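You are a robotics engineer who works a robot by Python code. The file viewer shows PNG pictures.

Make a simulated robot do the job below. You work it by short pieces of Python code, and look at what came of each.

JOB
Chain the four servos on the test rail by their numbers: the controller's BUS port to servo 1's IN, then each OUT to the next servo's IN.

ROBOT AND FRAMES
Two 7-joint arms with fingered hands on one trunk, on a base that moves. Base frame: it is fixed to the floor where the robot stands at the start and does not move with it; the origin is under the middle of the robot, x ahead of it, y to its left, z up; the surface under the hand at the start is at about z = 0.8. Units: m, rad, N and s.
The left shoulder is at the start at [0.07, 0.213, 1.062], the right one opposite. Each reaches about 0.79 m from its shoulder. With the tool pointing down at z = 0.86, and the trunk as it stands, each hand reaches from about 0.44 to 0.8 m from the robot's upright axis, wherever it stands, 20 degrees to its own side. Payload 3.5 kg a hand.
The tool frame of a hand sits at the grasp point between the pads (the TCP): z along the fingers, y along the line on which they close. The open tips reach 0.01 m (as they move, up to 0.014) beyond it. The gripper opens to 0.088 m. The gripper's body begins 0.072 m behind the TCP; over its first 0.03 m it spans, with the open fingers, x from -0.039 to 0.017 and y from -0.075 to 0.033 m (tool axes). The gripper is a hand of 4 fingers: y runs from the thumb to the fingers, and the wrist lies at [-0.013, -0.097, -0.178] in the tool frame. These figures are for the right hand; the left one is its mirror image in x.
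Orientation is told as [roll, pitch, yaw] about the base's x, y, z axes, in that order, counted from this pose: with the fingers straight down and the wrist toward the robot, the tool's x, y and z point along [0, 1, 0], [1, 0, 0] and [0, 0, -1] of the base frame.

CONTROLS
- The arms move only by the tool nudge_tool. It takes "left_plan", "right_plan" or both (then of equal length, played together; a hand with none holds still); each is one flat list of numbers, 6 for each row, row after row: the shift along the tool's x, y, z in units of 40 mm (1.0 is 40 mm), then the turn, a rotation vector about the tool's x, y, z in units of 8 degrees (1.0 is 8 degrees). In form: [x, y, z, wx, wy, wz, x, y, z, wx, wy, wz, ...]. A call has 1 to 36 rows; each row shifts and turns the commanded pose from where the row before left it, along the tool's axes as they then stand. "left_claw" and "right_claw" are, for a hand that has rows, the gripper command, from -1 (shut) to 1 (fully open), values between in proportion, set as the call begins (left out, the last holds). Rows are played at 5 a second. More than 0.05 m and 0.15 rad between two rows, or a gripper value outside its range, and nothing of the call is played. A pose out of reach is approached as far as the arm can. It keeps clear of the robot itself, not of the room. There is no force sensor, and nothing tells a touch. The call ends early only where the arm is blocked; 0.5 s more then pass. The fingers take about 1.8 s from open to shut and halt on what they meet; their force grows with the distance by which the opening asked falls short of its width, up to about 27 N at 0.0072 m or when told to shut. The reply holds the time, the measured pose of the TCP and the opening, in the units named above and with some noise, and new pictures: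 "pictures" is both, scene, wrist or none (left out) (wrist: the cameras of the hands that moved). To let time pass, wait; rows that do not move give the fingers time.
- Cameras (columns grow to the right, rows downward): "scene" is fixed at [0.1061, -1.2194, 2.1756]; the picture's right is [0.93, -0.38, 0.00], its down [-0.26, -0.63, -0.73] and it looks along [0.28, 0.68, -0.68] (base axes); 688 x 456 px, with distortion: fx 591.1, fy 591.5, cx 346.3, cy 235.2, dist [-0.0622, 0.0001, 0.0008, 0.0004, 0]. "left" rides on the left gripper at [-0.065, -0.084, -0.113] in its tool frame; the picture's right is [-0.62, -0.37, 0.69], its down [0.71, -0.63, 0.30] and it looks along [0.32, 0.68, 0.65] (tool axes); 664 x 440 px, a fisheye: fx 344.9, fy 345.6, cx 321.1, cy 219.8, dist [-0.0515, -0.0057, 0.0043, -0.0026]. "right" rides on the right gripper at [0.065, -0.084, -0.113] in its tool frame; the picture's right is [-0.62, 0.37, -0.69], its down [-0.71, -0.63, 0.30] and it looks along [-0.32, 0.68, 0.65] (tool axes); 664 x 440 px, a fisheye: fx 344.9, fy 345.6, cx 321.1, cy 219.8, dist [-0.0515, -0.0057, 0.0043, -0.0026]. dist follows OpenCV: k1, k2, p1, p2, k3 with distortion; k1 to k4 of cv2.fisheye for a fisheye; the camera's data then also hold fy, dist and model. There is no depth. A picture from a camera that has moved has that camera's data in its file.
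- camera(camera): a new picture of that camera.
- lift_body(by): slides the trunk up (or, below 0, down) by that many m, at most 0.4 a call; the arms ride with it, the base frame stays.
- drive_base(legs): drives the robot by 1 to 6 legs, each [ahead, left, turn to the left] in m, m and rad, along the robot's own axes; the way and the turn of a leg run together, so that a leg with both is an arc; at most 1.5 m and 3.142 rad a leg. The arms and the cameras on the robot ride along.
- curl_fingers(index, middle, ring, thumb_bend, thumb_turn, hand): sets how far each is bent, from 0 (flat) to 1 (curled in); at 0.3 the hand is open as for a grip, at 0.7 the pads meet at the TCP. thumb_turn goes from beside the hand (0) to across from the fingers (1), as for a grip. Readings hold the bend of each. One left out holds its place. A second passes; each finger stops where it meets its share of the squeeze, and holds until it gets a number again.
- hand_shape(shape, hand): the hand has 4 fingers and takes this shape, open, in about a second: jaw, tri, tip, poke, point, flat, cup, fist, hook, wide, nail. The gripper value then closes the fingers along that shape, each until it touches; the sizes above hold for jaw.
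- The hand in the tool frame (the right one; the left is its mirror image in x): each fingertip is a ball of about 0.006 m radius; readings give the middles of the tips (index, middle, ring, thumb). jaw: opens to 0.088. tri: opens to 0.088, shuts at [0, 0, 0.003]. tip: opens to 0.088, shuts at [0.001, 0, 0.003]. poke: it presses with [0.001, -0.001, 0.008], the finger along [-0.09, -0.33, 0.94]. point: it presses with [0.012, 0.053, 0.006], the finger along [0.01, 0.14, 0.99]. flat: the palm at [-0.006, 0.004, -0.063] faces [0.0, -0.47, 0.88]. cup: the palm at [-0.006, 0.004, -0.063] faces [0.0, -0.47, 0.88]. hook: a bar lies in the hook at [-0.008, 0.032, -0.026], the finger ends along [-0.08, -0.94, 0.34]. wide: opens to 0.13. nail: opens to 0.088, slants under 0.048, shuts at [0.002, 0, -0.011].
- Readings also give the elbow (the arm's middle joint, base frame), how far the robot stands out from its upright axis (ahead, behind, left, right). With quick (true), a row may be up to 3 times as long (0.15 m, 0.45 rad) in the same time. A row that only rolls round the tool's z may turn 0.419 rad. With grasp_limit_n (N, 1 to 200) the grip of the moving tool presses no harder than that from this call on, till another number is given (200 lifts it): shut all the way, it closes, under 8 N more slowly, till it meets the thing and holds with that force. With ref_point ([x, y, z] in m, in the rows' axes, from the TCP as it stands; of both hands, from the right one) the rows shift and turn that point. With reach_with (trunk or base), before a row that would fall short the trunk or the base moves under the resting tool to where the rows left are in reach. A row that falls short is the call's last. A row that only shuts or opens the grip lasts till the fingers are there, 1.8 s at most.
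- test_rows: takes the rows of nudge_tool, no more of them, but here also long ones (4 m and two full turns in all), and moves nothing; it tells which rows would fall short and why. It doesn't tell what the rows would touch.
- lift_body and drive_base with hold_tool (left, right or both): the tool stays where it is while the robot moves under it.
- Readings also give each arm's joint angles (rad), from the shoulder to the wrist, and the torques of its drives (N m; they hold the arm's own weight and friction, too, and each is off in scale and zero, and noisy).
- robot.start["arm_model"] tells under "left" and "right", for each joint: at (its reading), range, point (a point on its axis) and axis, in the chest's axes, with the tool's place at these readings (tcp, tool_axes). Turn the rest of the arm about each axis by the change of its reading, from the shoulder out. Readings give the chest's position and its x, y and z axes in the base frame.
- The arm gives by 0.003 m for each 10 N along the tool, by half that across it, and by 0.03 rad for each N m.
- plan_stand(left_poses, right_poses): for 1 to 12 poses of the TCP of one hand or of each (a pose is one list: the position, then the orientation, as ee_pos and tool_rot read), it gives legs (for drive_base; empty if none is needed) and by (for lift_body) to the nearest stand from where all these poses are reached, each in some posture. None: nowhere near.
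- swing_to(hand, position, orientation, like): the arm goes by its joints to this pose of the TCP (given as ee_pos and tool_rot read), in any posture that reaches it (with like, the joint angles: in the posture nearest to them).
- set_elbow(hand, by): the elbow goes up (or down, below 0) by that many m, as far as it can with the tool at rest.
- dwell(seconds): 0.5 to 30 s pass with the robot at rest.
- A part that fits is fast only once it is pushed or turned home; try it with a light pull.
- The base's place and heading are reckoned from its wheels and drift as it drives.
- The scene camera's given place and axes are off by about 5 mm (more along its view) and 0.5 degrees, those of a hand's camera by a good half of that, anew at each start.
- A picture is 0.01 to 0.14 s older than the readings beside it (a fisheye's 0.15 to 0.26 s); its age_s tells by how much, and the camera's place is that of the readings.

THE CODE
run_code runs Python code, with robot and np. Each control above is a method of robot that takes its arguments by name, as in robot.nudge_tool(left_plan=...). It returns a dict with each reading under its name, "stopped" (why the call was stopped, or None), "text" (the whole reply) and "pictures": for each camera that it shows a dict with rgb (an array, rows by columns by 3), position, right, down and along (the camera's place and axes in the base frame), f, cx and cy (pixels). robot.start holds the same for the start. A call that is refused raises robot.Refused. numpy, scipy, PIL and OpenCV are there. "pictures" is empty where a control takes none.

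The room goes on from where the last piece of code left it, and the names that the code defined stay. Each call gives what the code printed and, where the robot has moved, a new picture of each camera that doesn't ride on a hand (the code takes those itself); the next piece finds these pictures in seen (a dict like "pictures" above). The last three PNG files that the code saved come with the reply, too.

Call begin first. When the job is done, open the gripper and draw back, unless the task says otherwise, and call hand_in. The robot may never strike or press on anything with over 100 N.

Request:
begin()

```text
The code runs in /workdir/runs/start0.
clock: 0.0
left_ee_pos: [0.4781, 0.3147, 1.1493]
left_tool_rot: [0.001, 0.002, 0.001]
left_opening: 0.0876
left_shape: jaw
left_bend: [0.3, 0.3, 0.3, 0.3, 0.97]
left_fingertips: [[-0.0049, 0.0484, 0.0022], [0.0086, 0.0496, 0.0037], [0.0231, 0.0496, -0.0004], [-0.0003, -0.0494, 0.0012]]
left_joint angles: [2.965, -0.168, -0.745, 1.682, -0.826, -0.661, 0.115]
left_joint torques: [7.51, -1.96, -1.92, -5.05, 0.13, 0.46, 0.08]
left_elbow: [0.1428, 0.1812, 1.349]
right_ee_pos: [0.5007, -0.1048, 1.1313]
right_tool_rot: [0.0, 0.001, 0.0]
right_opening: 0.0877
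right_shape: jaw
right_bend: [0.3, 0.3, 0.3, 0.3, 0.97]
right_fingertips: [[0.0051, 0.0492, 0.0025], [-0.0094, 0.0497, 0.0031], [-0.0225, 0.0504, 0.0003], [0.0008, -0.0505, 0.0015]]
right_joint angles: [2.932, 0.175, 0.656, 1.693, 0.738, -0.613, -0.12]
right_joint torques: [9.62, 1.71, 2.21, -4.48, -0.24, 0.31, -0.05]
right_elbow: [0.1522, -0.2465, 1.3438]
trunk travel left (down, up): [-0.625, 0.215]
robot x, y, heading: [-0.0, 0.0056, 0.002]
stands out: [0.564, 0.265, 0.376, 0.313]
chest position: [0.0036, -0.0001, 1.0618]
chest axes: [[1.0, 0.0, -0.0023], [0.0, 1.0, -0.0004], [0.0023, 0.0004, 1.0]]
at 0 s; pictures: scene
```

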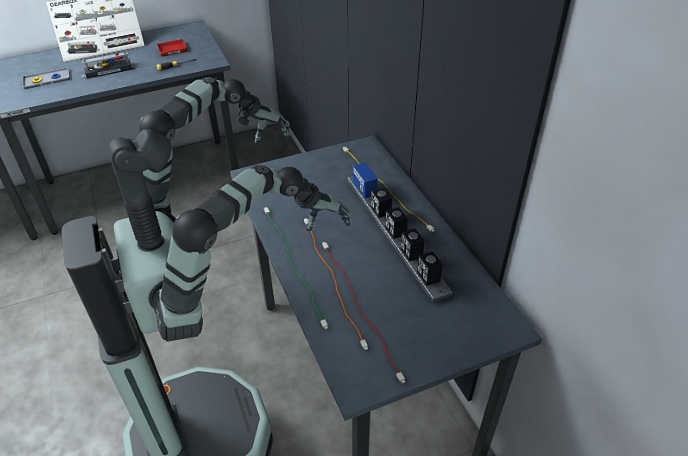

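```python
from PIL import Image
import cv2, pprint
print({k:(v if k!='pictures' else None) for k,v in robot.start.items() if k not in('text',)})
def save(p,name,scale=1,crop=None):
    im=Image.fromarray(p['rgb'] if isinstance(p,dict) else p)
    if crop: im=im.crop(crop)
    if scale!=1: im=im.resize((int(im.width*scale),int(im.height*scale)),Image.LANCZOS)
    im.save(name+'.png')
for c in ['left','right','scene']:
    r=robot.camera(camera=c)
    p=r['pictures'][c]
    print(c,{k:v for k,v in p.items() if k!='rgb'})
    if c=='scene': save(p,c,4,(230,120,550,430))
    else: save(p,c,2)
```

```text
{'stopped': None, 'clock': 0.0, 'left_ee_pos': [0.4781, 0.3147, 1.1493], 'left_tool_rot': [0.001, 0.002, 0.001], 'left_opening': 0.0876, 'left_shape': 'jaw', 'left_bend': [0.3, 0.3, 0.3, 0.3, 0.97], 'left_fingertips': [[-0.0049, 0.0484, 0.0022], [0.0086, 0.0496, 0.0037], [0.0231, 0.0496, -0.0004], [-0.0003, -0.0494, 0.0012]], 'left_joint angles': [2.965, -0.168, -0.745, 1.682, -0.826, -0.661, 0.115], 'left_joint torques': [7.51, -1.96, -1.92, -5.05, 0.13, 0.46, 0.08], 'left_elbow': [0.1428, 0.1812, 1.349], 'right_ee_pos': [0.5007, -0.1048, 1.1313], 'right_tool_rot': [0.0, 0.001, 0.0], 'right_opening': 0.0877, 'right_shape': 'jaw', 'right_bend': [0.3, 0.3, 0.3, 0.3, 0.97], 'right_fingertips': [[0.0051, 0.0492, 0.0025], [-0.0094, 0.0497, 0.0031], [-0.0225, 0.0504, 0.0003], [0.0008, -0.0505, 0.0015]], 'right_joint angles': [2.932, 0.175, 0.656, 1.693, 0.738, -0.613, -0.12], 'right_joint torques': [9.62, 1.71, 2.21, -4.48, -0.24, 0.31, -0.05], 'right_elbow': [0.1522, -0.2465, 1.3438], 'trunk travel left (down, up)': [-0.625, 0.215], 'robot x, y, heading': [-0.0, 0.0056, 0.002], 'stands out': [0.564, 0.265, 0.376, 0.313], 'chest position': [0.0036, -0.0001, 1.0618], 'chest axes':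 [[1.0, 0.0, -0.0023], [0.0, 1.0, -0.0004], [0.0023, 0.0004, 1.0]], 'pictures': None, 'arm_model': {'left': {'at': [2.96462, -0.16668, -0.74508, 1.68232, -0.82641, -0.66113, 0.11484], 'range': [[-1.15192, 2.96706], [-0.40143, 2.56563], [-2.56563, 2.56563], [0.03491, 2.51327], [-1.46608, 1.46608], [-2.00713, 2.00713], [-3.00197, 3.00197]], 'point': [[0.0675, 0.145, 0.0004], [0.0675, 0.2125, 0.0004], [0.0827, 0.1978, 0.0864], [0.1396, 0.1828, 0.2865], [0.3064, 0.3315, 0.2867], [0.376, 0.3264, 0.2679], [0.4093, 0.3264, 0.2241]], 'axis': [[0.0, -1.0, -0.0004], [-0.9848, -0.0001, 0.1738], [-0.1714, 0.1663, -0.9711], [-0.6465, 0.7248, 0.2382], [0.2531, -0.0908, 0.9632], [-0.0913, -0.9934, -0.0697], [-0.6047, -0.0003, 0.7964]], 'slides': [False, False, False, False, False, False, False], 'tcp': [0.4736, 0.3139, 0.0904], 'tool_axes': [[0.0, 1.0, 0.0004], [1.0, 0.0, 0.0037], [0.0037, 0.0004, -1.0]]}, 'right': {'at': [2.93163, 0.17418, 0.65572, 1.69332, 0.73897, -0.61261, -0.12078], 'range': [[-1.15192, 2.96706], [-0.40143, 2.56563], [-2.56563, 2.56563], [0.03491, 2.51327], [-1.46608, 1.46608], [-2.00713, 2.00713], [-3.00197, 3.00197]], 'point': [[0.0675, -0.1458, 0.0003], [0.0675, -0.2133, 0.0002], [0.0855, -0.2286, 0.0856], [0.1505, -0.2471, 0.2829], [0.329, -0.1132, 0.2711], [0.3977, -0.1182, 0.2489], [0.4309, -0.1182, 0.2051]], 'axis': [[0.0, -1.0, -0.0004], [0.9785, 0.0001, -0.2062], [0.2031, -0.1736, 0.9636], [-0.5683, 0.7805, 0.2604], [-0.299, 0.0989, -0.9491], [-0.0961, -0.9927, -0.0732], [0.6048, 0.0001, -0.7964]], 'slides': [False, False, False, False, False, False, False], 'tcp': [0.4952, -0.1056, 0.0714], 'tool_axes': [[0.0002, 1.0, 0.0003], [1.0, -0.0002, 0.0037], [0.0037, 0.0003, -1.0]]}}}
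left {'position': array([0.3949, 0.2493, 1.2633]), 'right': array([-0.3712, -0.6199, -0.6914]), 'down': array([-0.6302,  0.715 , -0.3027]), 'along': array([ 0.682 ,  0.3234, -0.656 ]), 'f': 344.9, 'cx': 321.1, 'cy': 219.8, 'fy': 345.6, 'dist': array([-0.0515, -0.0057,  0.0043, -0.0026]), 'model': 'fisheye', 'age_s': 0.207}
right {'position': array([ 0.4156, -0.0396,  1.2448]), 'right': array([ 0.3689, -0.6192,  0.6931]), 'down': array([-0.6296, -0.7151, -0.3036]), 'along': array([ 0.6837, -0.3244, -0.6538]), 'f': 344.9, 'cx': 321.1, 'cy': 219.8, 'fy': 345.6, 'dist': array([-0.0515, -0.0057,  0.0043, -0.0026]), 'model': 'fisheye', 'age_s': 0.24}
scene {'position': array([ 0.1061, -1.2194,  2.1756]), 'right': array([ 0.9259, -0.3778,  0.    ]), 'down': array([-0.2574, -0.6309, -0.732 ]), 'along': array([ 0.2765,  0.6777, -0.6813]), 'f': 591.1, 'cx': 346.3, 'cy': 235.2, 'fy': 591.5, 'dist': array([-0.0622,  0.0001,  0.0008,  0.0004,  0.    ]), 'model': 'radial', 'age_s': 0.049}
at 0 s; pictures: left.png, right.png, scene.png
```

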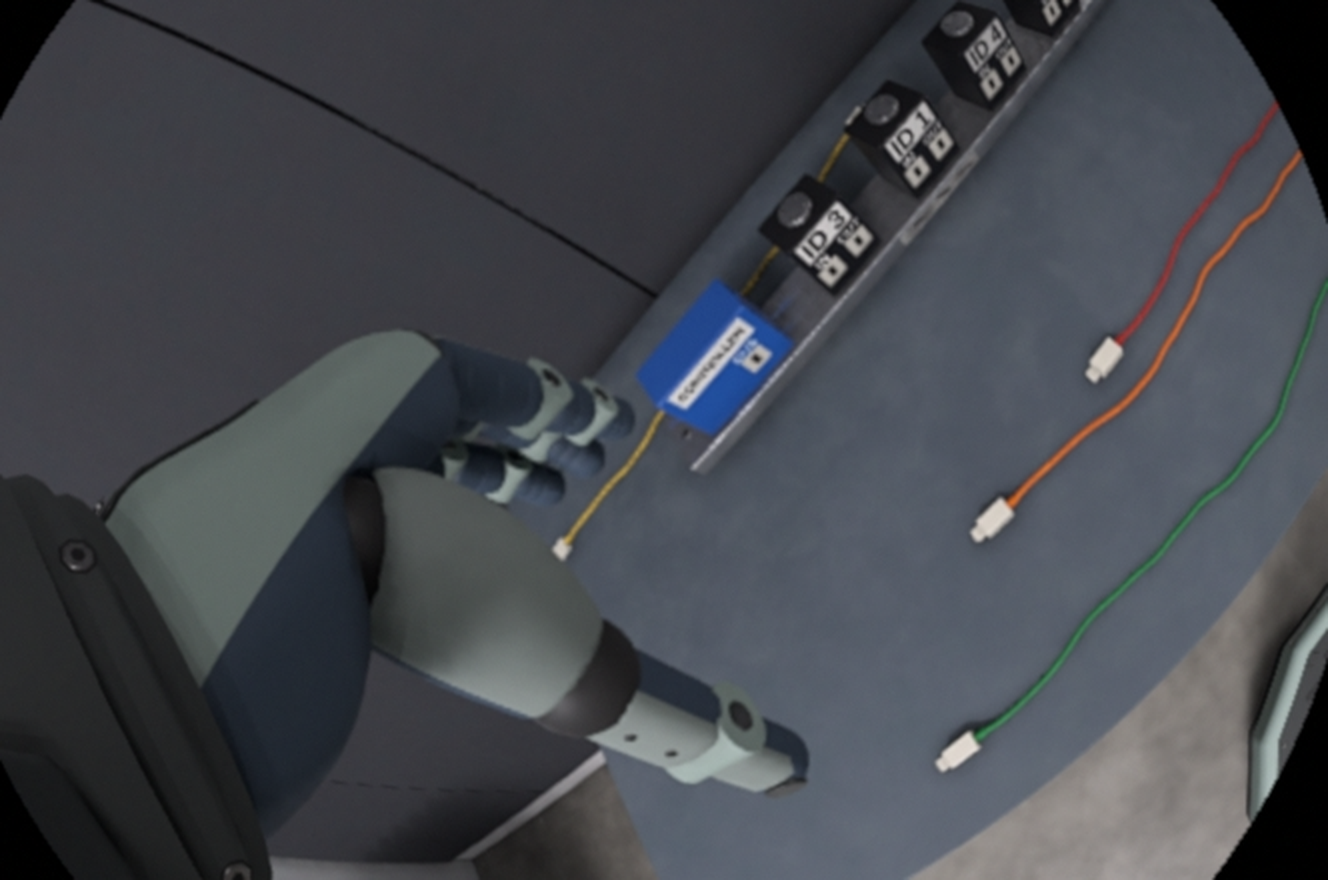

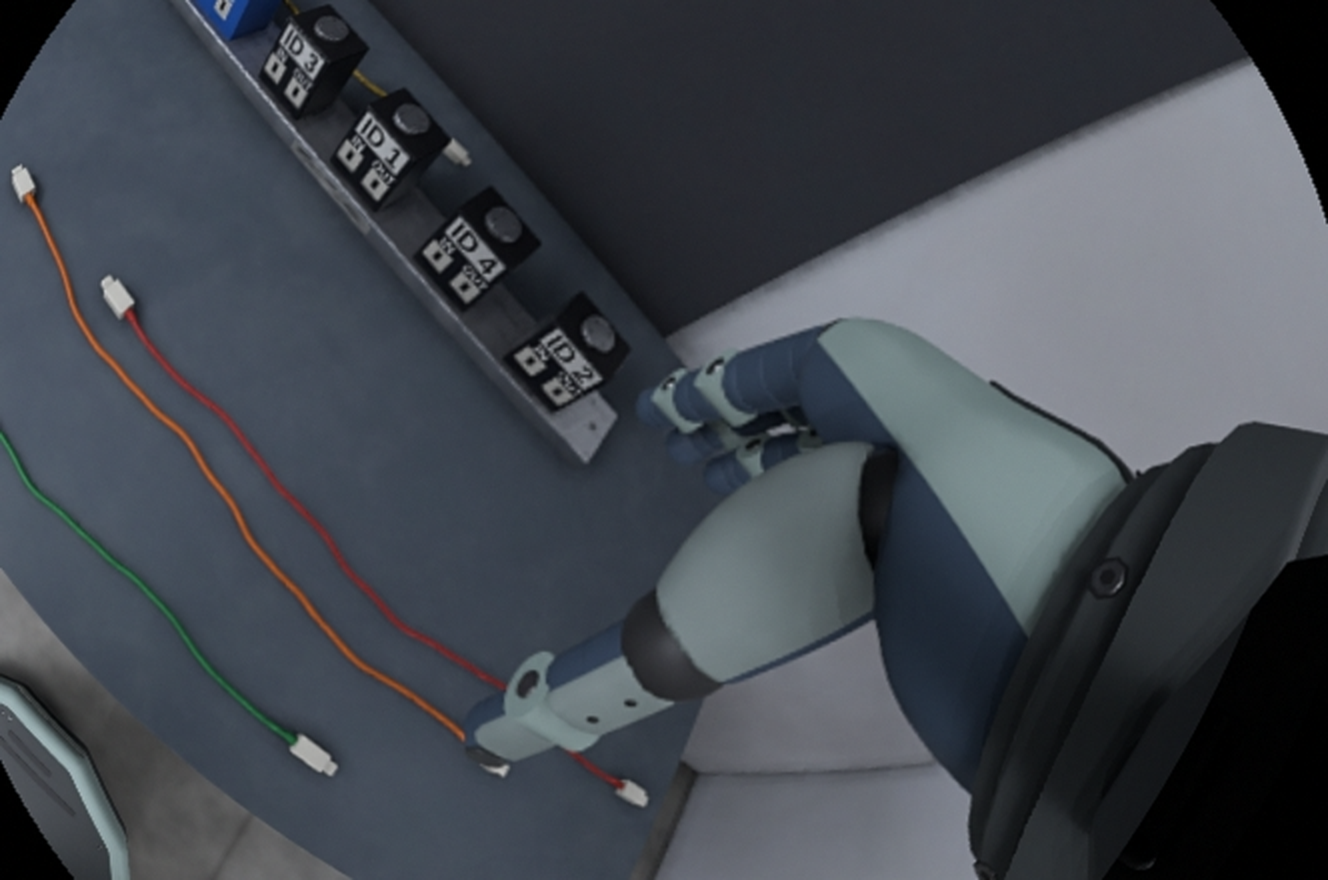

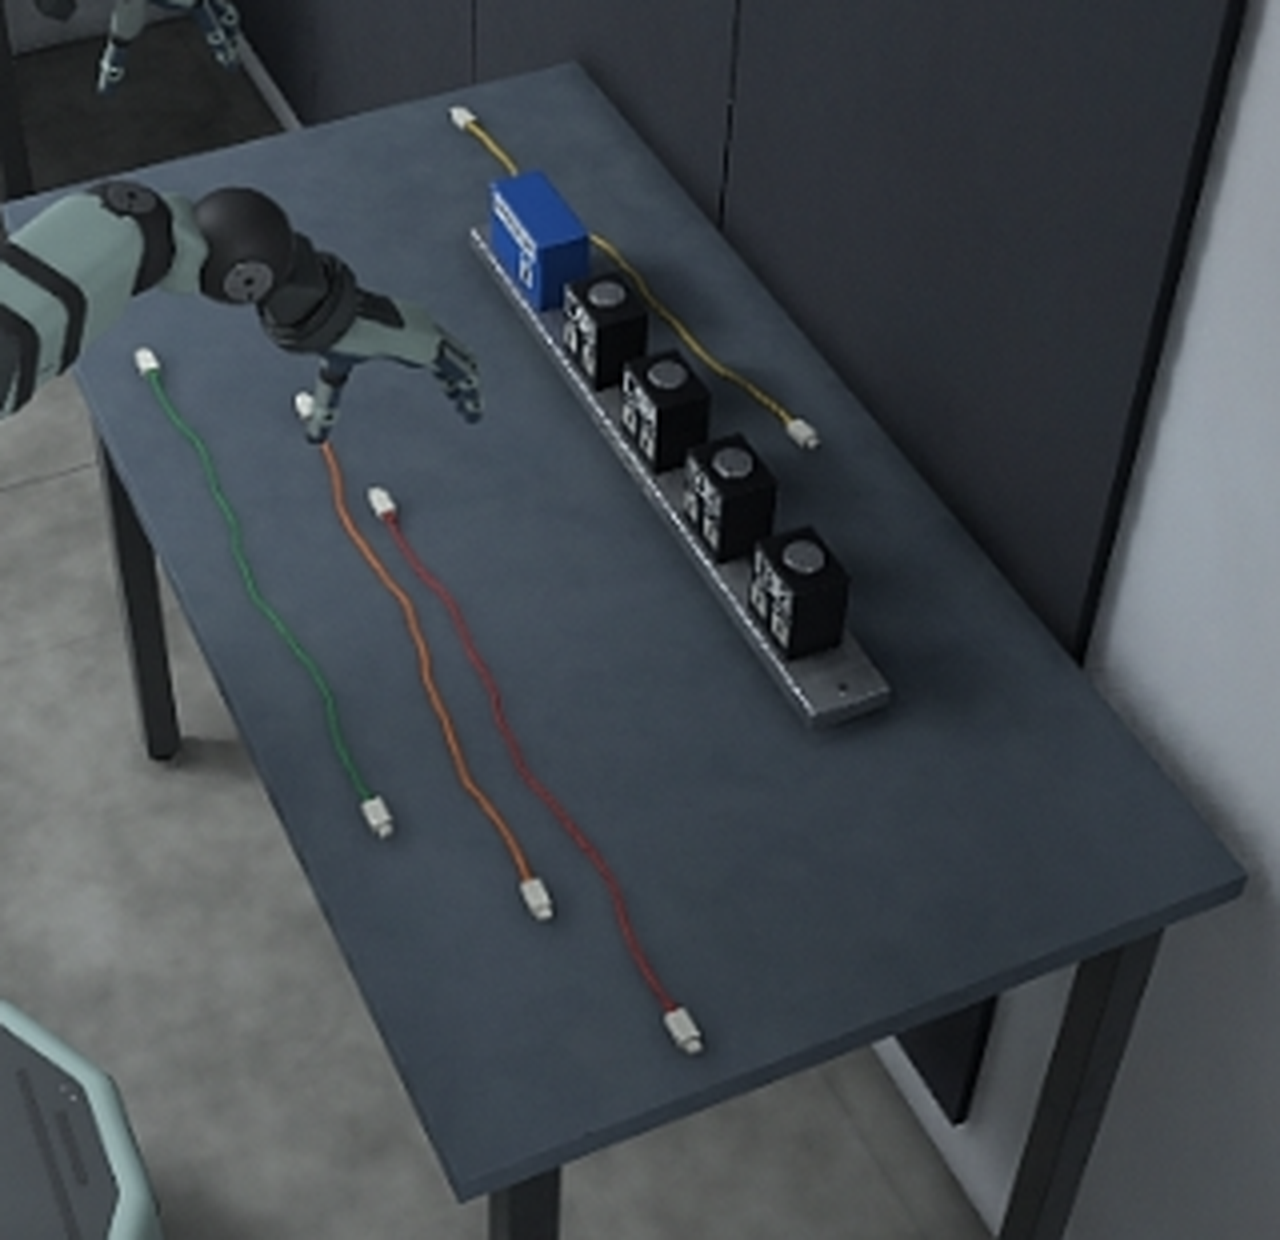

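```python
from scipy.spatial.transform import Rotation as Rot
np.set_printoptions(precision=4,suppress=True,linewidth=160)
def Rcam(p):
    M=np.stack([p['right'],p['down'],p['along']],1)
    u,s,vt=np.linalg.svd(M); return u@vt
def ray(p,uv):
    K=np.array([[p['f'],0,p['cx']],[0,p.get('fy',p['f']),p['cy']],[0,0,1]])
    a=np.array(uv,float).reshape(-1,1,2)
    if p['model']=='fisheye': n=cv2.fisheye.undistortPoints(a,K,np.array(p['dist'],float))
    else: n=cv2.undistortPoints(a,K,np.array(p['dist'],float))
    n=n.reshape(-1,2); d=np.c_[n,np.ones(len(n))]@Rcam(p).T
    d/=np.linalg.norm(d,axis=1,keepdims=True)
    return d[0] if np.ndim(uv)==1 else d
def proj(p,X):
    X=np.array(X,float); one=X.ndim==1
    c=(X.reshape(-1,3)-p['position'])@Rcam(p)
    if p['model']=='fisheye':
        r=np.hypot(c[:,0],c[:,1]); th=np.arctan2(r,c[:,2]); k=p['dist']
        td=th*(1+k[0]*th**2+k[1]*th**4+k[2]*th**6+k[3]*th**8)
        s=td/np.maximum(r,1e-12)
        uv=np.c_[p['f']*c[:,0]*s+p['cx'],p['fy']*c[:,1]*s+p['cy']]
    else:
        K=np.array([[p['f'],0,p['cx']],[0,p.get('fy',p['f']),p['cy']],[0,0,1]])
        uv=cv2.projectPoints(c,np.zeros(3),np.zeros(3),K,np.array(p['dist'],float))[0].reshape(-1,2)
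    return uv[0] if one else uv
def onplane(p,uv,val,ax=2):
    d=ray(p,uv); t=(val-p['position'][ax])/d[...,ax]
    return p['position']+d*(t[...,None] if np.ndim(t) else t)
def tri(obs):
    A=np.zeros((3,3));b=np.zeros(3)
    for p,uv in obs:
        d=ray(p,uv);M=np.eye(3)-np.outer(d,d);A+=M;b+=M@p['position']
    X=np.linalg.solve(A,b)
    return X,[np.round(proj(p,X)-np.array(uv),1) for p,uv in obs]
PL0=robot.camera(camera='left')['pictures']['left'];PR0=robot.camera(camera='right')['pictures']['right'];PS0=robot.camera(camera='scene')['pictures']['scene']
def h(u,v): return (u/2-0.25,v/2-0.25)
def s4(u,v): return (230+u/4-0.375,120+v/4-0.375)
print('orangeL',tri([(PL0,h(993,519)),(PR0,h(23,183))]))
print('redL',tri([(PL0,h(1105,358)),(PR0,h(117,296)),(PS0,s4(381,502))]))
print('greenL',tri([(PL0,h(958,751)),(PS0,s4(147,362))]))
print('greenR',tri([(PR0,h(312,753)),(PS0,s4(377,816))]))
print('redR',tri([(PR0,h(631,793)),(PS0,s4(683,1029))]))
print('yelR',tri([(PR0,h(457,151)),(PS0,s4(803,433))]))
print('BUS',tri([(PL0,h(756,358)),(PR0,h(224,6))]))
print('3in',tri([(PL0,h(832,271)),(PR0,h(276,67))]))
print('3out',tri([(PL0,h(858,241)),(PR0,h(297,91))]))
print('1in',tri([(PL0,h(917,171)),(PR0,h(350,155))]))
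print('1out',tri([(PL0,h(941,144)),(PR0,h(376,184))]))
print('4in',tri([(PL0,h(991,83)),(PR0,h(438,256))]))
print('4out',tri([(PL0,h(1010,59)),(PR0,h(466,287))]))
for n,uv in dict(gL=(147,362),gR=(377,816),oL=(305,405),oR=(537,898),rL=(381,502),rR=(683,1029),yL=(461,116),yR=(803,433),c1=(460,1190),c2=(1243,875),c3=(575,62),c4=(0,205)).items():
    print(n,onplane(PS0,s4(*uv),0.805))
```

```text
orangeL (array([0.5619, 0.2756, 0.803 ]), [array([-0.9, -1. ]), array([-0.9,  0.9])])
redL (array([0.58  , 0.1356, 0.799 ]), [array([-1.6,  0.1]), array([0.5, 3.2]), array([-0.3, -0.7])])
greenL (array([0.4512, 0.3963, 0.7854]), [array([-0.4, -0.8]), array([-0.4,  0.1])])
greenR (array([ 0.4612, -0.1722,  0.7899]), [array([ 0.1, -0.1]), array([-0.1,  0. ])])
redR (array([ 0.5879, -0.4272,  0.7932]), [array([ 0.4, -0.6]), array([-0.4,  0.2])])
yelR (array([0.9523, 0.079 , 0.7963]), [array([-0.4,  0.8]), array([ 0.2, -0.5])])
BUS (array([0.7949, 0.326 , 0.8417]), [array([-0.2, -0.2]), array([-0.2,  0.2])])
3in (array([0.7929, 0.2272, 0.8446]), [array([-0.4, -0.4]), array([-0.4,  0.4])])
3out (array([0.7926, 0.1931, 0.8453]), [array([-0.5, -0.5]), array([-0.5,  0.5])])
1in (array([0.7901, 0.112 , 0.848 ]), [array([-0.2, -0.2]), array([-0.2,  0.2])])
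1out (array([0.7906, 0.0777, 0.8475]), [array([-0.5, -0.4]), array([-0.5,  0.5])])
4in (array([ 0.7896, -0.0021,  0.8494]), [array([-0.3, -0.2]), array([-0.3,  0.2])])
4out (array([ 0.7894, -0.0358,  0.8506]), [array([-0.2, -0.2]), array([-0.2,  0.2])])
gL [0.4477 0.3734 0.805 ]
gR [ 0.4576 -0.1837  0.805 ]
oL [0.5593 0.2653 0.805 ]
oR [ 0.5369 -0.2958  0.805 ]
rL [0.5777 0.1259 0.805 ]
rR [ 0.5852 -0.4337  0.805 ]
yL [0.8511 0.6218 0.805 ]
yR [0.9452 0.0686 0.805 ]
c1 [ 0.3995 -0.4889  0.805 ]
c2 [ 1.016  -0.4718  0.805 ]
c3 [0.9981 0.6681 0.805 ]
c4 [0.3823 0.6526 0.805 ]
at 0 s; pictures: none, as the robot has not moved
```

```python
import time
R0=np.array([[0,1,0],[1,0,0],[0,0,-1.]]).T
def e2R(e): return Rot.from_euler('xyz',e).as_matrix()@R0
def R2e(R): return Rot.from_matrix(R@R0.T).as_euler('xyz')
S=dict(robot.start)
CMD={}
def upd(r):
    global S
    S=r
    if r.get('stopped'): print('STOPPED:',r['stopped'])
    return r
def pose(hd): return np.array(S[hd+'_ee_pos']),e2R(S[hd+'_tool_rot'])
def sync(hd): CMD[hd]=pose(hd)
sync('left');sync('right')
def rows_to(p0,Ra,p1,Rb,step=0.03,astep=0.12,n=None):
    rv=Rot.from_matrix(Ra.T@Rb).as_rotvec()
    if n is None: n=max(1,int(np.ceil(max(np.linalg.norm(p1-p0)/step,np.linalg.norm(rv)/astep)-1e-9)))
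    out=[];R=Ra.copy()
    for i in range(n):
        out.append(list(R.T@(p1-p0)/n/0.04)+list(rv/n/np.radians(8)))
        R=R@Rot.from_rotvec(rv/n).as_matrix()
    return out
def flat(rows): return [float(v) for r in rows for v in r]
def test(hd,wps):
    p,R=CMD[hd];rows=[]
    for q,Q in wps:
        rows+=rows_to(p,R,np.array(q,float),Q,0.1,0.4);p,R=np.array(q,float),Q
    r=robot.test_rows(**{hd+'_plan':flat(rows)})
    print(r['text'])
    return r
def D(*a): return np.radians(a)
r=test('right',[([0.62,-0.05,0.93],e2R(D(0,-30,0)))])
print(r.keys())
r=test('right',[([0.62,-0.05,0.93],e2R(D(0,0,90)))])
def Rg(yaw,tilt,hd='right'):
    # pinch across the plug; plug heading yaw (deg, 0=+x); fingers lean forward by tilt
    s=1 if hd=='right' else -1
    return Rot.from_euler('z',yaw,degrees=True).as_matrix()@Rot.from_euler('y',-tilt,degrees=True).as_matrix()@e2R(D(0,0,90*s))
print(Rg(0,45))
for y in (-0.15,0.1,0.33):
  for t in (30,60):
    print(y,t);test('right',[([0.76,y,0.847],Rg(0,t))])
```

```text
every row is in reach
right fingertips at the last pose, as now bent (base frame): [[0.662, -0.045, 0.953], [0.664, -0.059, 0.953], [0.662, -0.073, 0.955], [0.576, -0.05, 0.904]]
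dict_keys(['stopped', 'text', 'every row is in reach', 'right fingertips at the last pose, as now bent (base frame)', 'pictures'])
every row is in reach
right fingertips at the last pose, as now bent (base frame): [[0.614, -0.001, 0.928], [0.628, 0.0, 0.927], [0.642, 0.0, 0.93], [0.619, -0.1, 0.929]]
[[-0.7071  0.      0.7071]
 [ 0.      1.      0.    ]
 [-0.7071  0.     -0.7071]]
-0.15 30
right hand would fall short: row 5 (row 5: the arm is stretched; short by 0.023 m and 0.087 rad; no clear posture reaches the last pose from here; it does with the base 0.1 m ahead and 0.0 to the left; it does with the tool turned by [-0.314, -0.367, -0.192] rad about the base axes; with reach_with the robot looks for a place from which the rows are in reach)
right fingertips at the last pose, as now bent (base frame): [[0.755, -0.101, 0.843], [0.768, -0.1, 0.849], [0.779, -0.1, 0.859], [0.759, -0.2, 0.846]]
-0.15 60
every row is in reach
right fingertips at the last pose, as now bent (base frame): [[0.758, -0.101, 0.842], [0.766, -0.1, 0.854], [0.77, -0.1, 0.867], [0.76, -0.2, 0.847]]
0.1 30
right hand would fall short: row 5 (row 5: the arm is stretched; short by 0.067 m and 0.262 rad; no clear posture reaches the last pose from here; it does with the base 0.2 m ahead and 0.0 to the left; with reach_with the robot looks for a place from which the rows are in reach)
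right fingertips at the last pose, as now bent (base frame): [[0.755, 0.149, 0.843], [0.768, 0.15, 0.849], [0.779, 0.15, 0.859], [0.759, 0.05, 0.846]]
0.1 60
every row is in reach
right fingertips at the last pose, as now bent (base frame): [[0.758, 0.149, 0.842], [0.766, 0.15, 0.854], [0.77, 0.15, 0.867], [0.76, 0.05, 0.847]]
0.33 30
right hand would fall short: row 4, 5, 6 (row 4: the arm would meet the robot's body; short by 0.046 m and 0.122 rad; no clear posture reaches the last pose from here; it does with the base 0.212 m ahead and 0.212 to the left; with reach_with the robot looks for a place from which the rows are in reach)
right fingertips at the last pose, as now bent (base frame): [[0.756, 0.379, 0.843], [0.768, 0.38, 0.849], [0.779, 0.38, 0.859], [0.76, 0.28, 0.847]]
0.33 60
right hand would fall short: row 4, 5, 6 (row 4: the arm would meet the robot's body; short by 0.03 m and 0.087 rad; no clear posture reaches the last pose from here; it does with the base 0.141 m ahead and 0.141 to the left; with reach_with the robot looks for a place from which the rows are in reach)
right fingertips at the last pose, as now bent (base frame): [[0.758, 0.379, 0.842], [0.766, 0.38, 0.853], [0.77, 0.38, 0.867], [0.76, 0.28, 0.847]]
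at 0 s; pictures: scene
```

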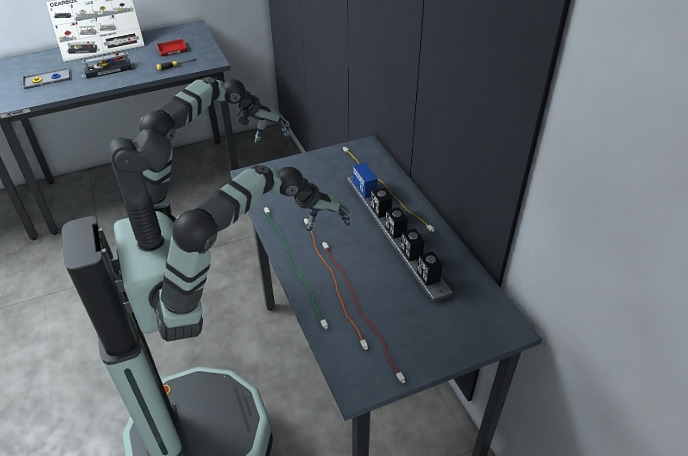

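```python
PIC={}
def move(hd,wps,step=0.03,astep=0.12,claw=None,pics='none',hold=0,**kw):
    p,R=CMD[hd];rows=[]
    for q,Q in wps:
        q=np.array(q,float)
        if Q is None: Q=R
        rows+=rows_to(p,R,q,Q,step,astep);p,R=q,Q
    rows+=[[0]*6]*hold
    r=None
    for i in range(0,len(rows),36):
        a={hd+'_plan':flat(rows[i:i+36]),'pictures':'none'}
        if claw is not None: a[hd+'_claw']=claw
        r=upd(robot.nudge_tool(**a,**kw))
        if r['stopped']: sync(hd);print(r['text'][:600]);return r
    CMD[hd]=(p,R)
    pm,Rm=pose(hd)
    print(hd,'at',pm,'err mm',np.round((pm-p)*1000,1),'rot err deg',np.round(np.degrees(Rot.from_matrix(Rm@R.T).as_rotvec()),2),'open',r[hd+'_opening'])
    return r
def cam(c,name=None,scale=2,crop=None):
    r=robot.camera(camera=c);p=r['pictures'][c]
    if 'right_ee_pos' in r: upd(r)
    p=dict(p);p['S']={k:v for k,v in S.items() if k not in('pictures','text')}
    if name: PIC[name]=p;save(p,name,scale,crop)
    return p
def rect(p,target,fov=0.1,N=900,up=(0,0,1),name=None):
    # virtual pinhole view centred on target, width fov (m) at the target's distance
    target=np.array(target,float);z=target-p['position'];d=np.linalg.norm(z);z/=d
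    x=np.cross(z,up);x/=np.linalg.norm(x);y=np.cross(z,x)
    g=(np.arange(N)-(N-1)/2)/N*fov
    X=target+g[None,:,None]*x+g[:,None,None]*y
    uv=proj(p,X.reshape(-1,3)).reshape(N,N,2).astype(np.float32)
    im=cv2.remap(p['rgb'],uv[...,0],uv[...,1],cv2.INTER_CUBIC)
    if name: save(im,name)
    return im,X
move('right',[([0.60,-0.10,1.0],Rg(0,45)),([0.69,-0.10,0.90],None)])
robot.dwell(seconds=0.5)
p=cam('right','a1')
rect(p,[0.79,-0.02,0.86],0.12,name='a1r');print(S['text'])
```

```text
right at [ 0.6902 -0.0988  0.8996] err mm [ 0.2  1.2 -0.4] rot err deg [0.11 0.02 0.01] open 0.0877
clock: 4.5
left_ee_pos: [0.4784, 0.3142, 1.1496]
left_tool_rot: [0.001, 0.002, 0.001]
left_opening: 0.0876
left_shape: jaw
left_bend: [0.3, 0.3, 0.3, 0.3, 0.97]
left_fingertips: [[-0.0049, 0.0484, 0.0022], [0.0086, 0.0496, 0.0037], [0.0231, 0.0496, -0.0004], [-0.0003, -0.0494, 0.0012]]
left_joint angles: [2.969, -0.168, -0.745, 1.684, -0.827, -0.663, 0.115]
left_joint torques: [8.12, -2.34, -2.0, -4.79, 0.03, 0.43, 0.05]
left_elbow: [0.142, 0.1803, 1.345]
right_ee_pos: [0.6902, -0.0988, 0.8996]
right_tool_rot: [-0.785, -0.002, 1.571]
right_opening: 0.0877
right_shape: jaw
right_bend: [0.3, 0.3, 0.3, 0.3, 0.97]
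right_fingertips: [[0.0051, 0.0492, 0.0025], [-0.0094, 0.0497, 0.0031], [-0.0225, 0.0504, 0.0003], [0.0008, -0.0505, 0.0015]]
right_joint angles: [2.068, 0.335, 0.485, 1.311, -0.222, -0.236, -1.955]
right_joint torques: [18.29, 0.13, 4.64, -3.0, -1.15, 0.28, -0.09]
right_elbow: [0.3318, -0.2986, 1.1704]
right joints allow a turn about the tool's z of: [4.014, -1.92]
trunk travel left (down, up): [-0.625, 0.215]
robot x, y, heading: [-0.0, 0.0056, 0.002]
stands out: [0.716, 0.265, 0.376, 0.369]
chest position: [0.0036, 0.0005, 1.0617]
chest axes: [[1.0, 0.0, -0.0037], [0.0, 1.0, 0.0], [0.0037, 0.0, 1.0]]
at 5 s; pictures: scene, a1.png, a1r.png
```

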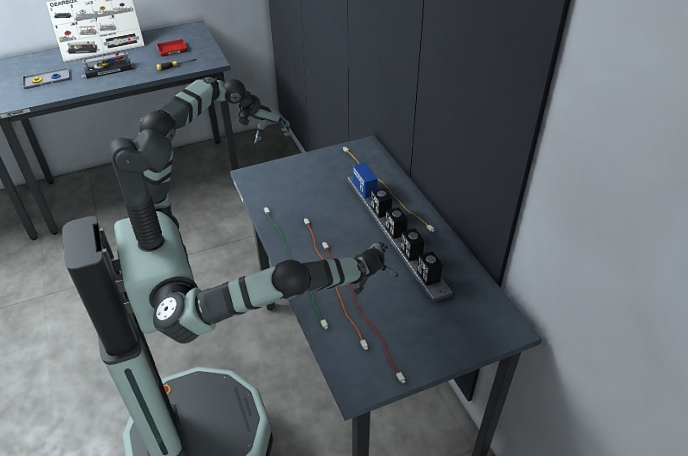

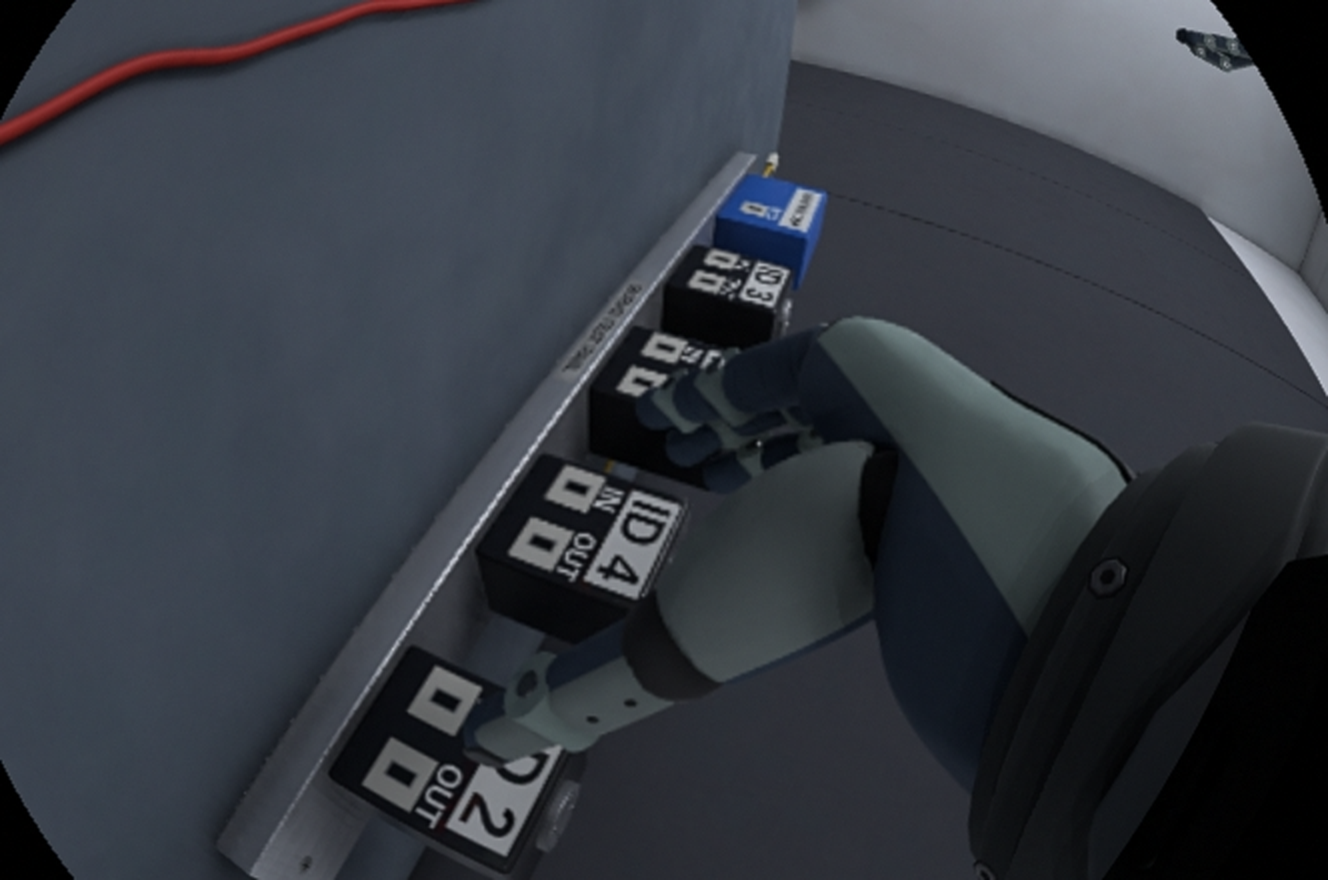

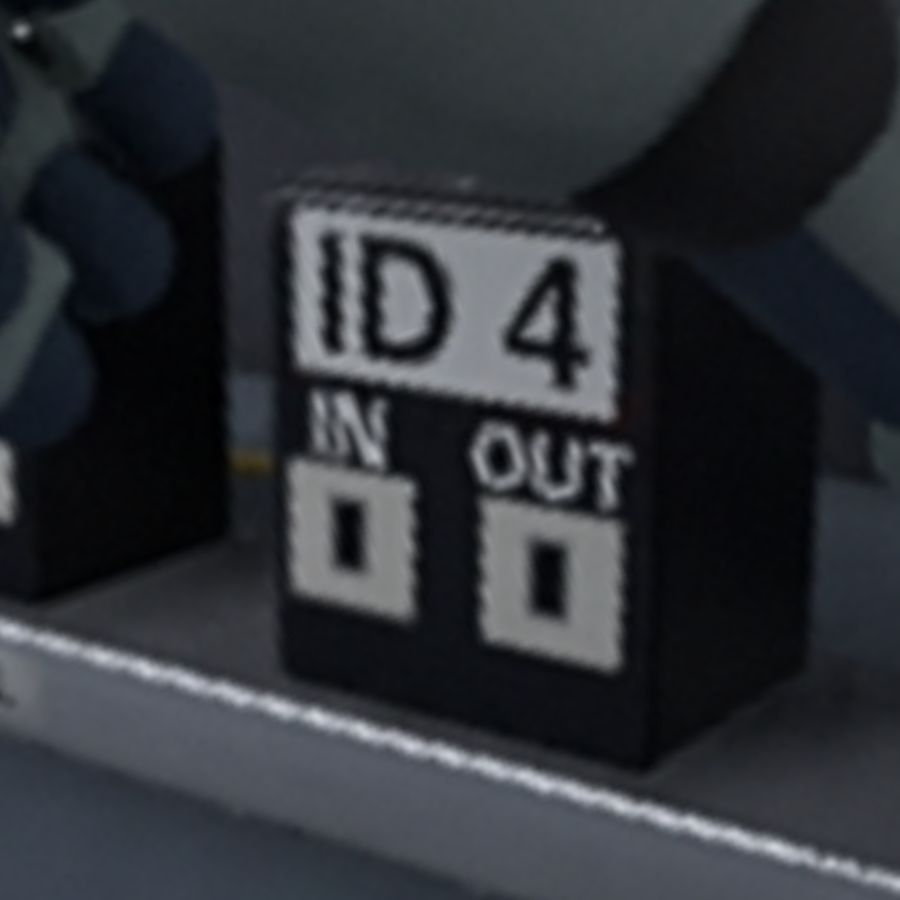

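```python
CAMP={'right':np.array([0.065,-0.084,-0.113]),'left':np.array([-0.065,-0.084,-0.113])}
move('right',[([0.62,-0.15,0.93],Rg(0,30)),([0.56,-0.22,0.84],Rg(0,0))])
upd(robot.dwell(seconds=0.5))
p=cam('right','b1')
rect(p,[0.54,-0.285,0.797],0.07,name='b1r');rect(p,[0.461,-0.172,0.797],0.07,name='b1g');
```

```text
right at [ 0.5598 -0.2212  0.8396] err mm [-0.2 -1.2 -0.4] rot err deg [ 0.17 -0.06 -0.1 ] open 0.0877
at 8 s; pictures: scene, b1.png, b1r.png, b1g.png
```

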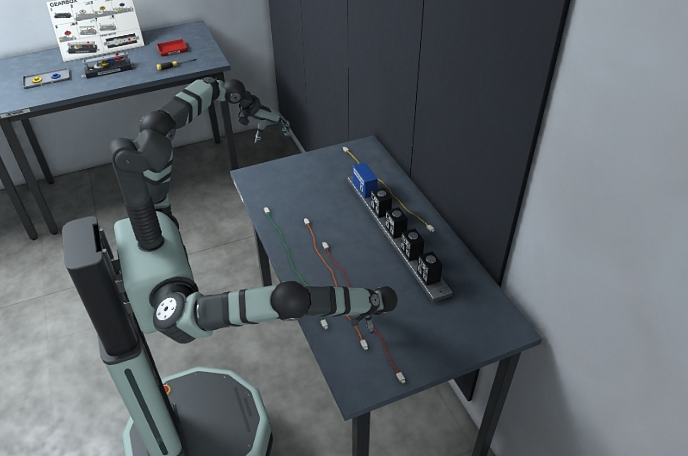

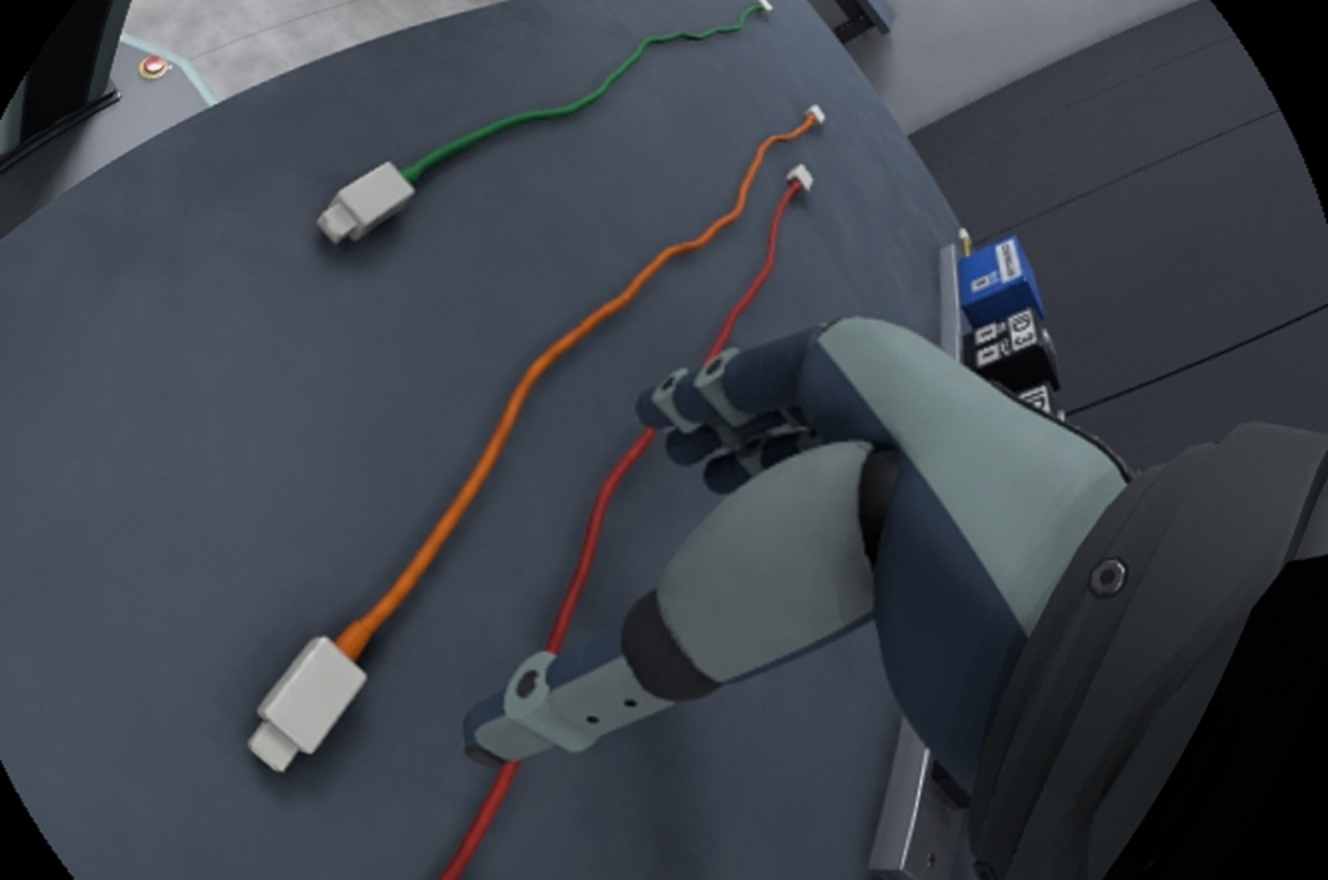

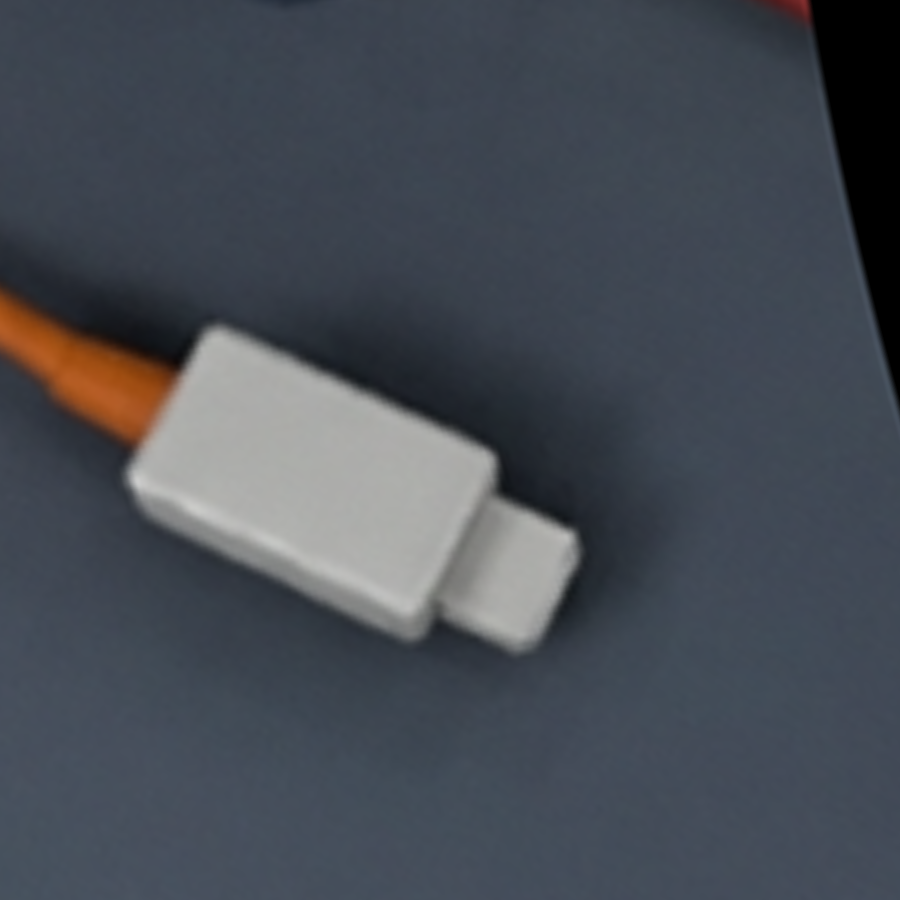

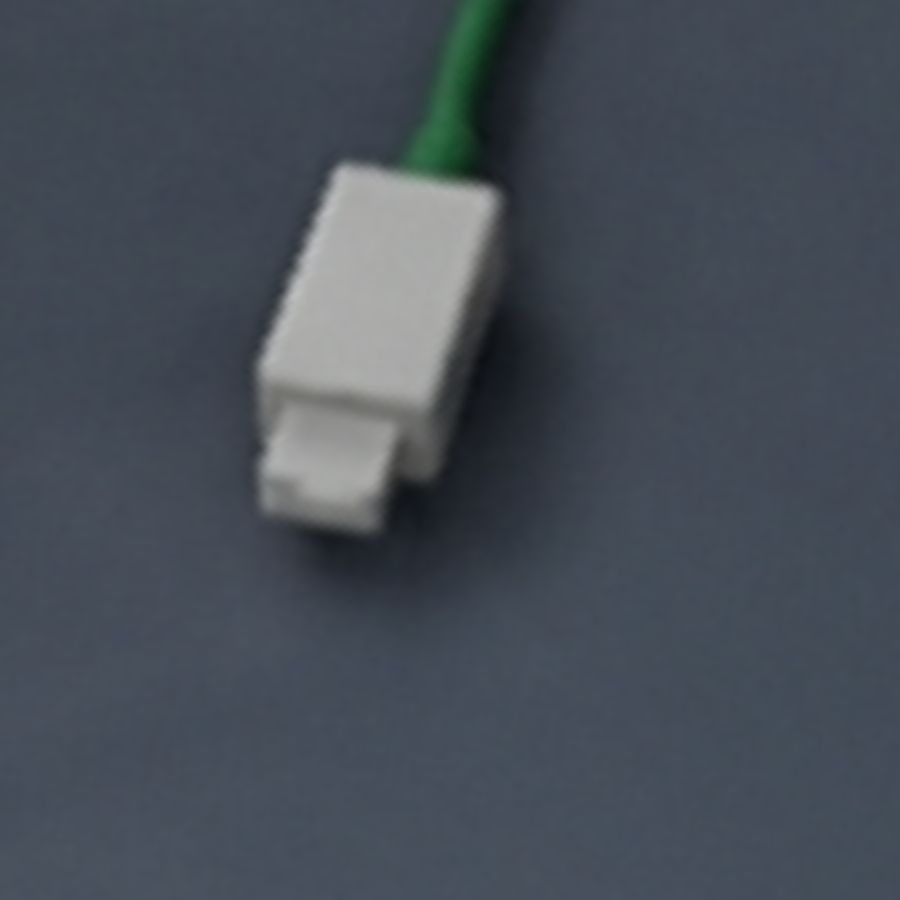

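```python
move('right',[([0.55,-0.1,1.0],Rg(0,0)),([0.55,0.05,1.0],Rg(0,20))])
ims=[]
for sh in ['tip','nail','tri']:
    r=upd(robot.hand_shape(shape=sh,hand='right'));print(sh,'open',r['right_bend'],r['right_fingertips'],r['right_opening'])
    for c in (-0.4,-0.68):
        r=upd(robot.nudge_tool(right_plan=[0]*6*5,right_claw=c));print(sh,c,r['right_bend'],r['right_fingertips'],r['right_opening'])
    a=cam('right');b=cam('left');PIC[sh+'R']=a;PIC[sh+'L']=b
    im,_=rect(b,pose('right')[0]+[0,0,0.04],0.25,440)
    ims.append(np.hstack([a['rgb'],im]))
save(np.vstack(ims),'shapes',1.3)
```

```text
right at [0.5486 0.0479 1.0007] err mm [-1.4 -2.1  0.7] rot err deg [-0.11 -0.05 -0.27] open 0.0877
tip open [0.31, 0.9, 0.92, 0.33, 0.97] [[-0.0008, 0.0482, 0.0018], [-0.0077, -0.0024, -0.0362], [-0.021, -0.0065, -0.0419], [0.0008, -0.0505, 0.0015]] 0.0861
tip -0.4 [0.58, 0.93, 0.95, 0.57, 1.0] [[-0.0002, 0.0191, 0.0032], [-0.0085, -0.0027, -0.039], [-0.0206, -0.0053, -0.0466], [-0.0006, -0.02, 0.0025]] 0.0276
tip -0.68 [0.63, 0.93, 0.95, 0.63, 1.0] [[-0.0002, 0.0125, 0.0035], [-0.0072, -0.0031, -0.0399], [-0.0213, -0.0056, -0.0472], [-0.0004, -0.0133, 0.0018]] 0.014
nail open [0.32, 0.93, 0.95, 0.34, 0.98] [[-0.0008, 0.0463, 0.0032], [-0.0081, -0.0038, -0.0397], [-0.0213, -0.0056, -0.0472], [-0.0002, -0.049, 0.001]] 0.0794
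nail -0.4 [0.69, 0.93, 0.95, 0.5, 1.0] [[0.001, 0.0189, -0.0096], [-0.007, -0.0035, -0.0398], [-0.0208, -0.0067, -0.0465], [0.0007, -0.0197, -0.0109]] 0.0255
nail -0.68 [0.72, 0.93, 0.95, 0.5, 1.0] [[0.0027, 0.012, -0.0099], [-0.0069, -0.003, -0.0394], [-0.0211, -0.006, -0.0475], [0.0021, -0.0136, -0.0115]] 0.0141
tri open [0.32, 0.34, 0.95, 0.34, 0.97] [[0.0065, 0.0467, 0.003], [-0.0083, 0.0465, 0.0038], [-0.0211, -0.006, -0.0475], [0.001, -0.0493, 0.0024]] 0.08
tri -0.4 [0.58, 0.58, 0.95, 0.58, 1.0] [[0.0066, 0.0188, 0.0028], [-0.007, 0.0193, 0.0027], [-0.0211, -0.006, -0.0475], [0.0003, -0.0193, 0.0021]] 0.0273
tri -0.68 [0.63, 0.63, 0.95, 0.64, 1.0] [[0.0071, 0.013, 0.0036], [-0.0074, 0.0137, 0.0036], [-0.0207, -0.0061, -0.0463], [0.0, -0.0138, 0.0032]] 0.0129
at 27 s; pictures: scene, shapes.png
```

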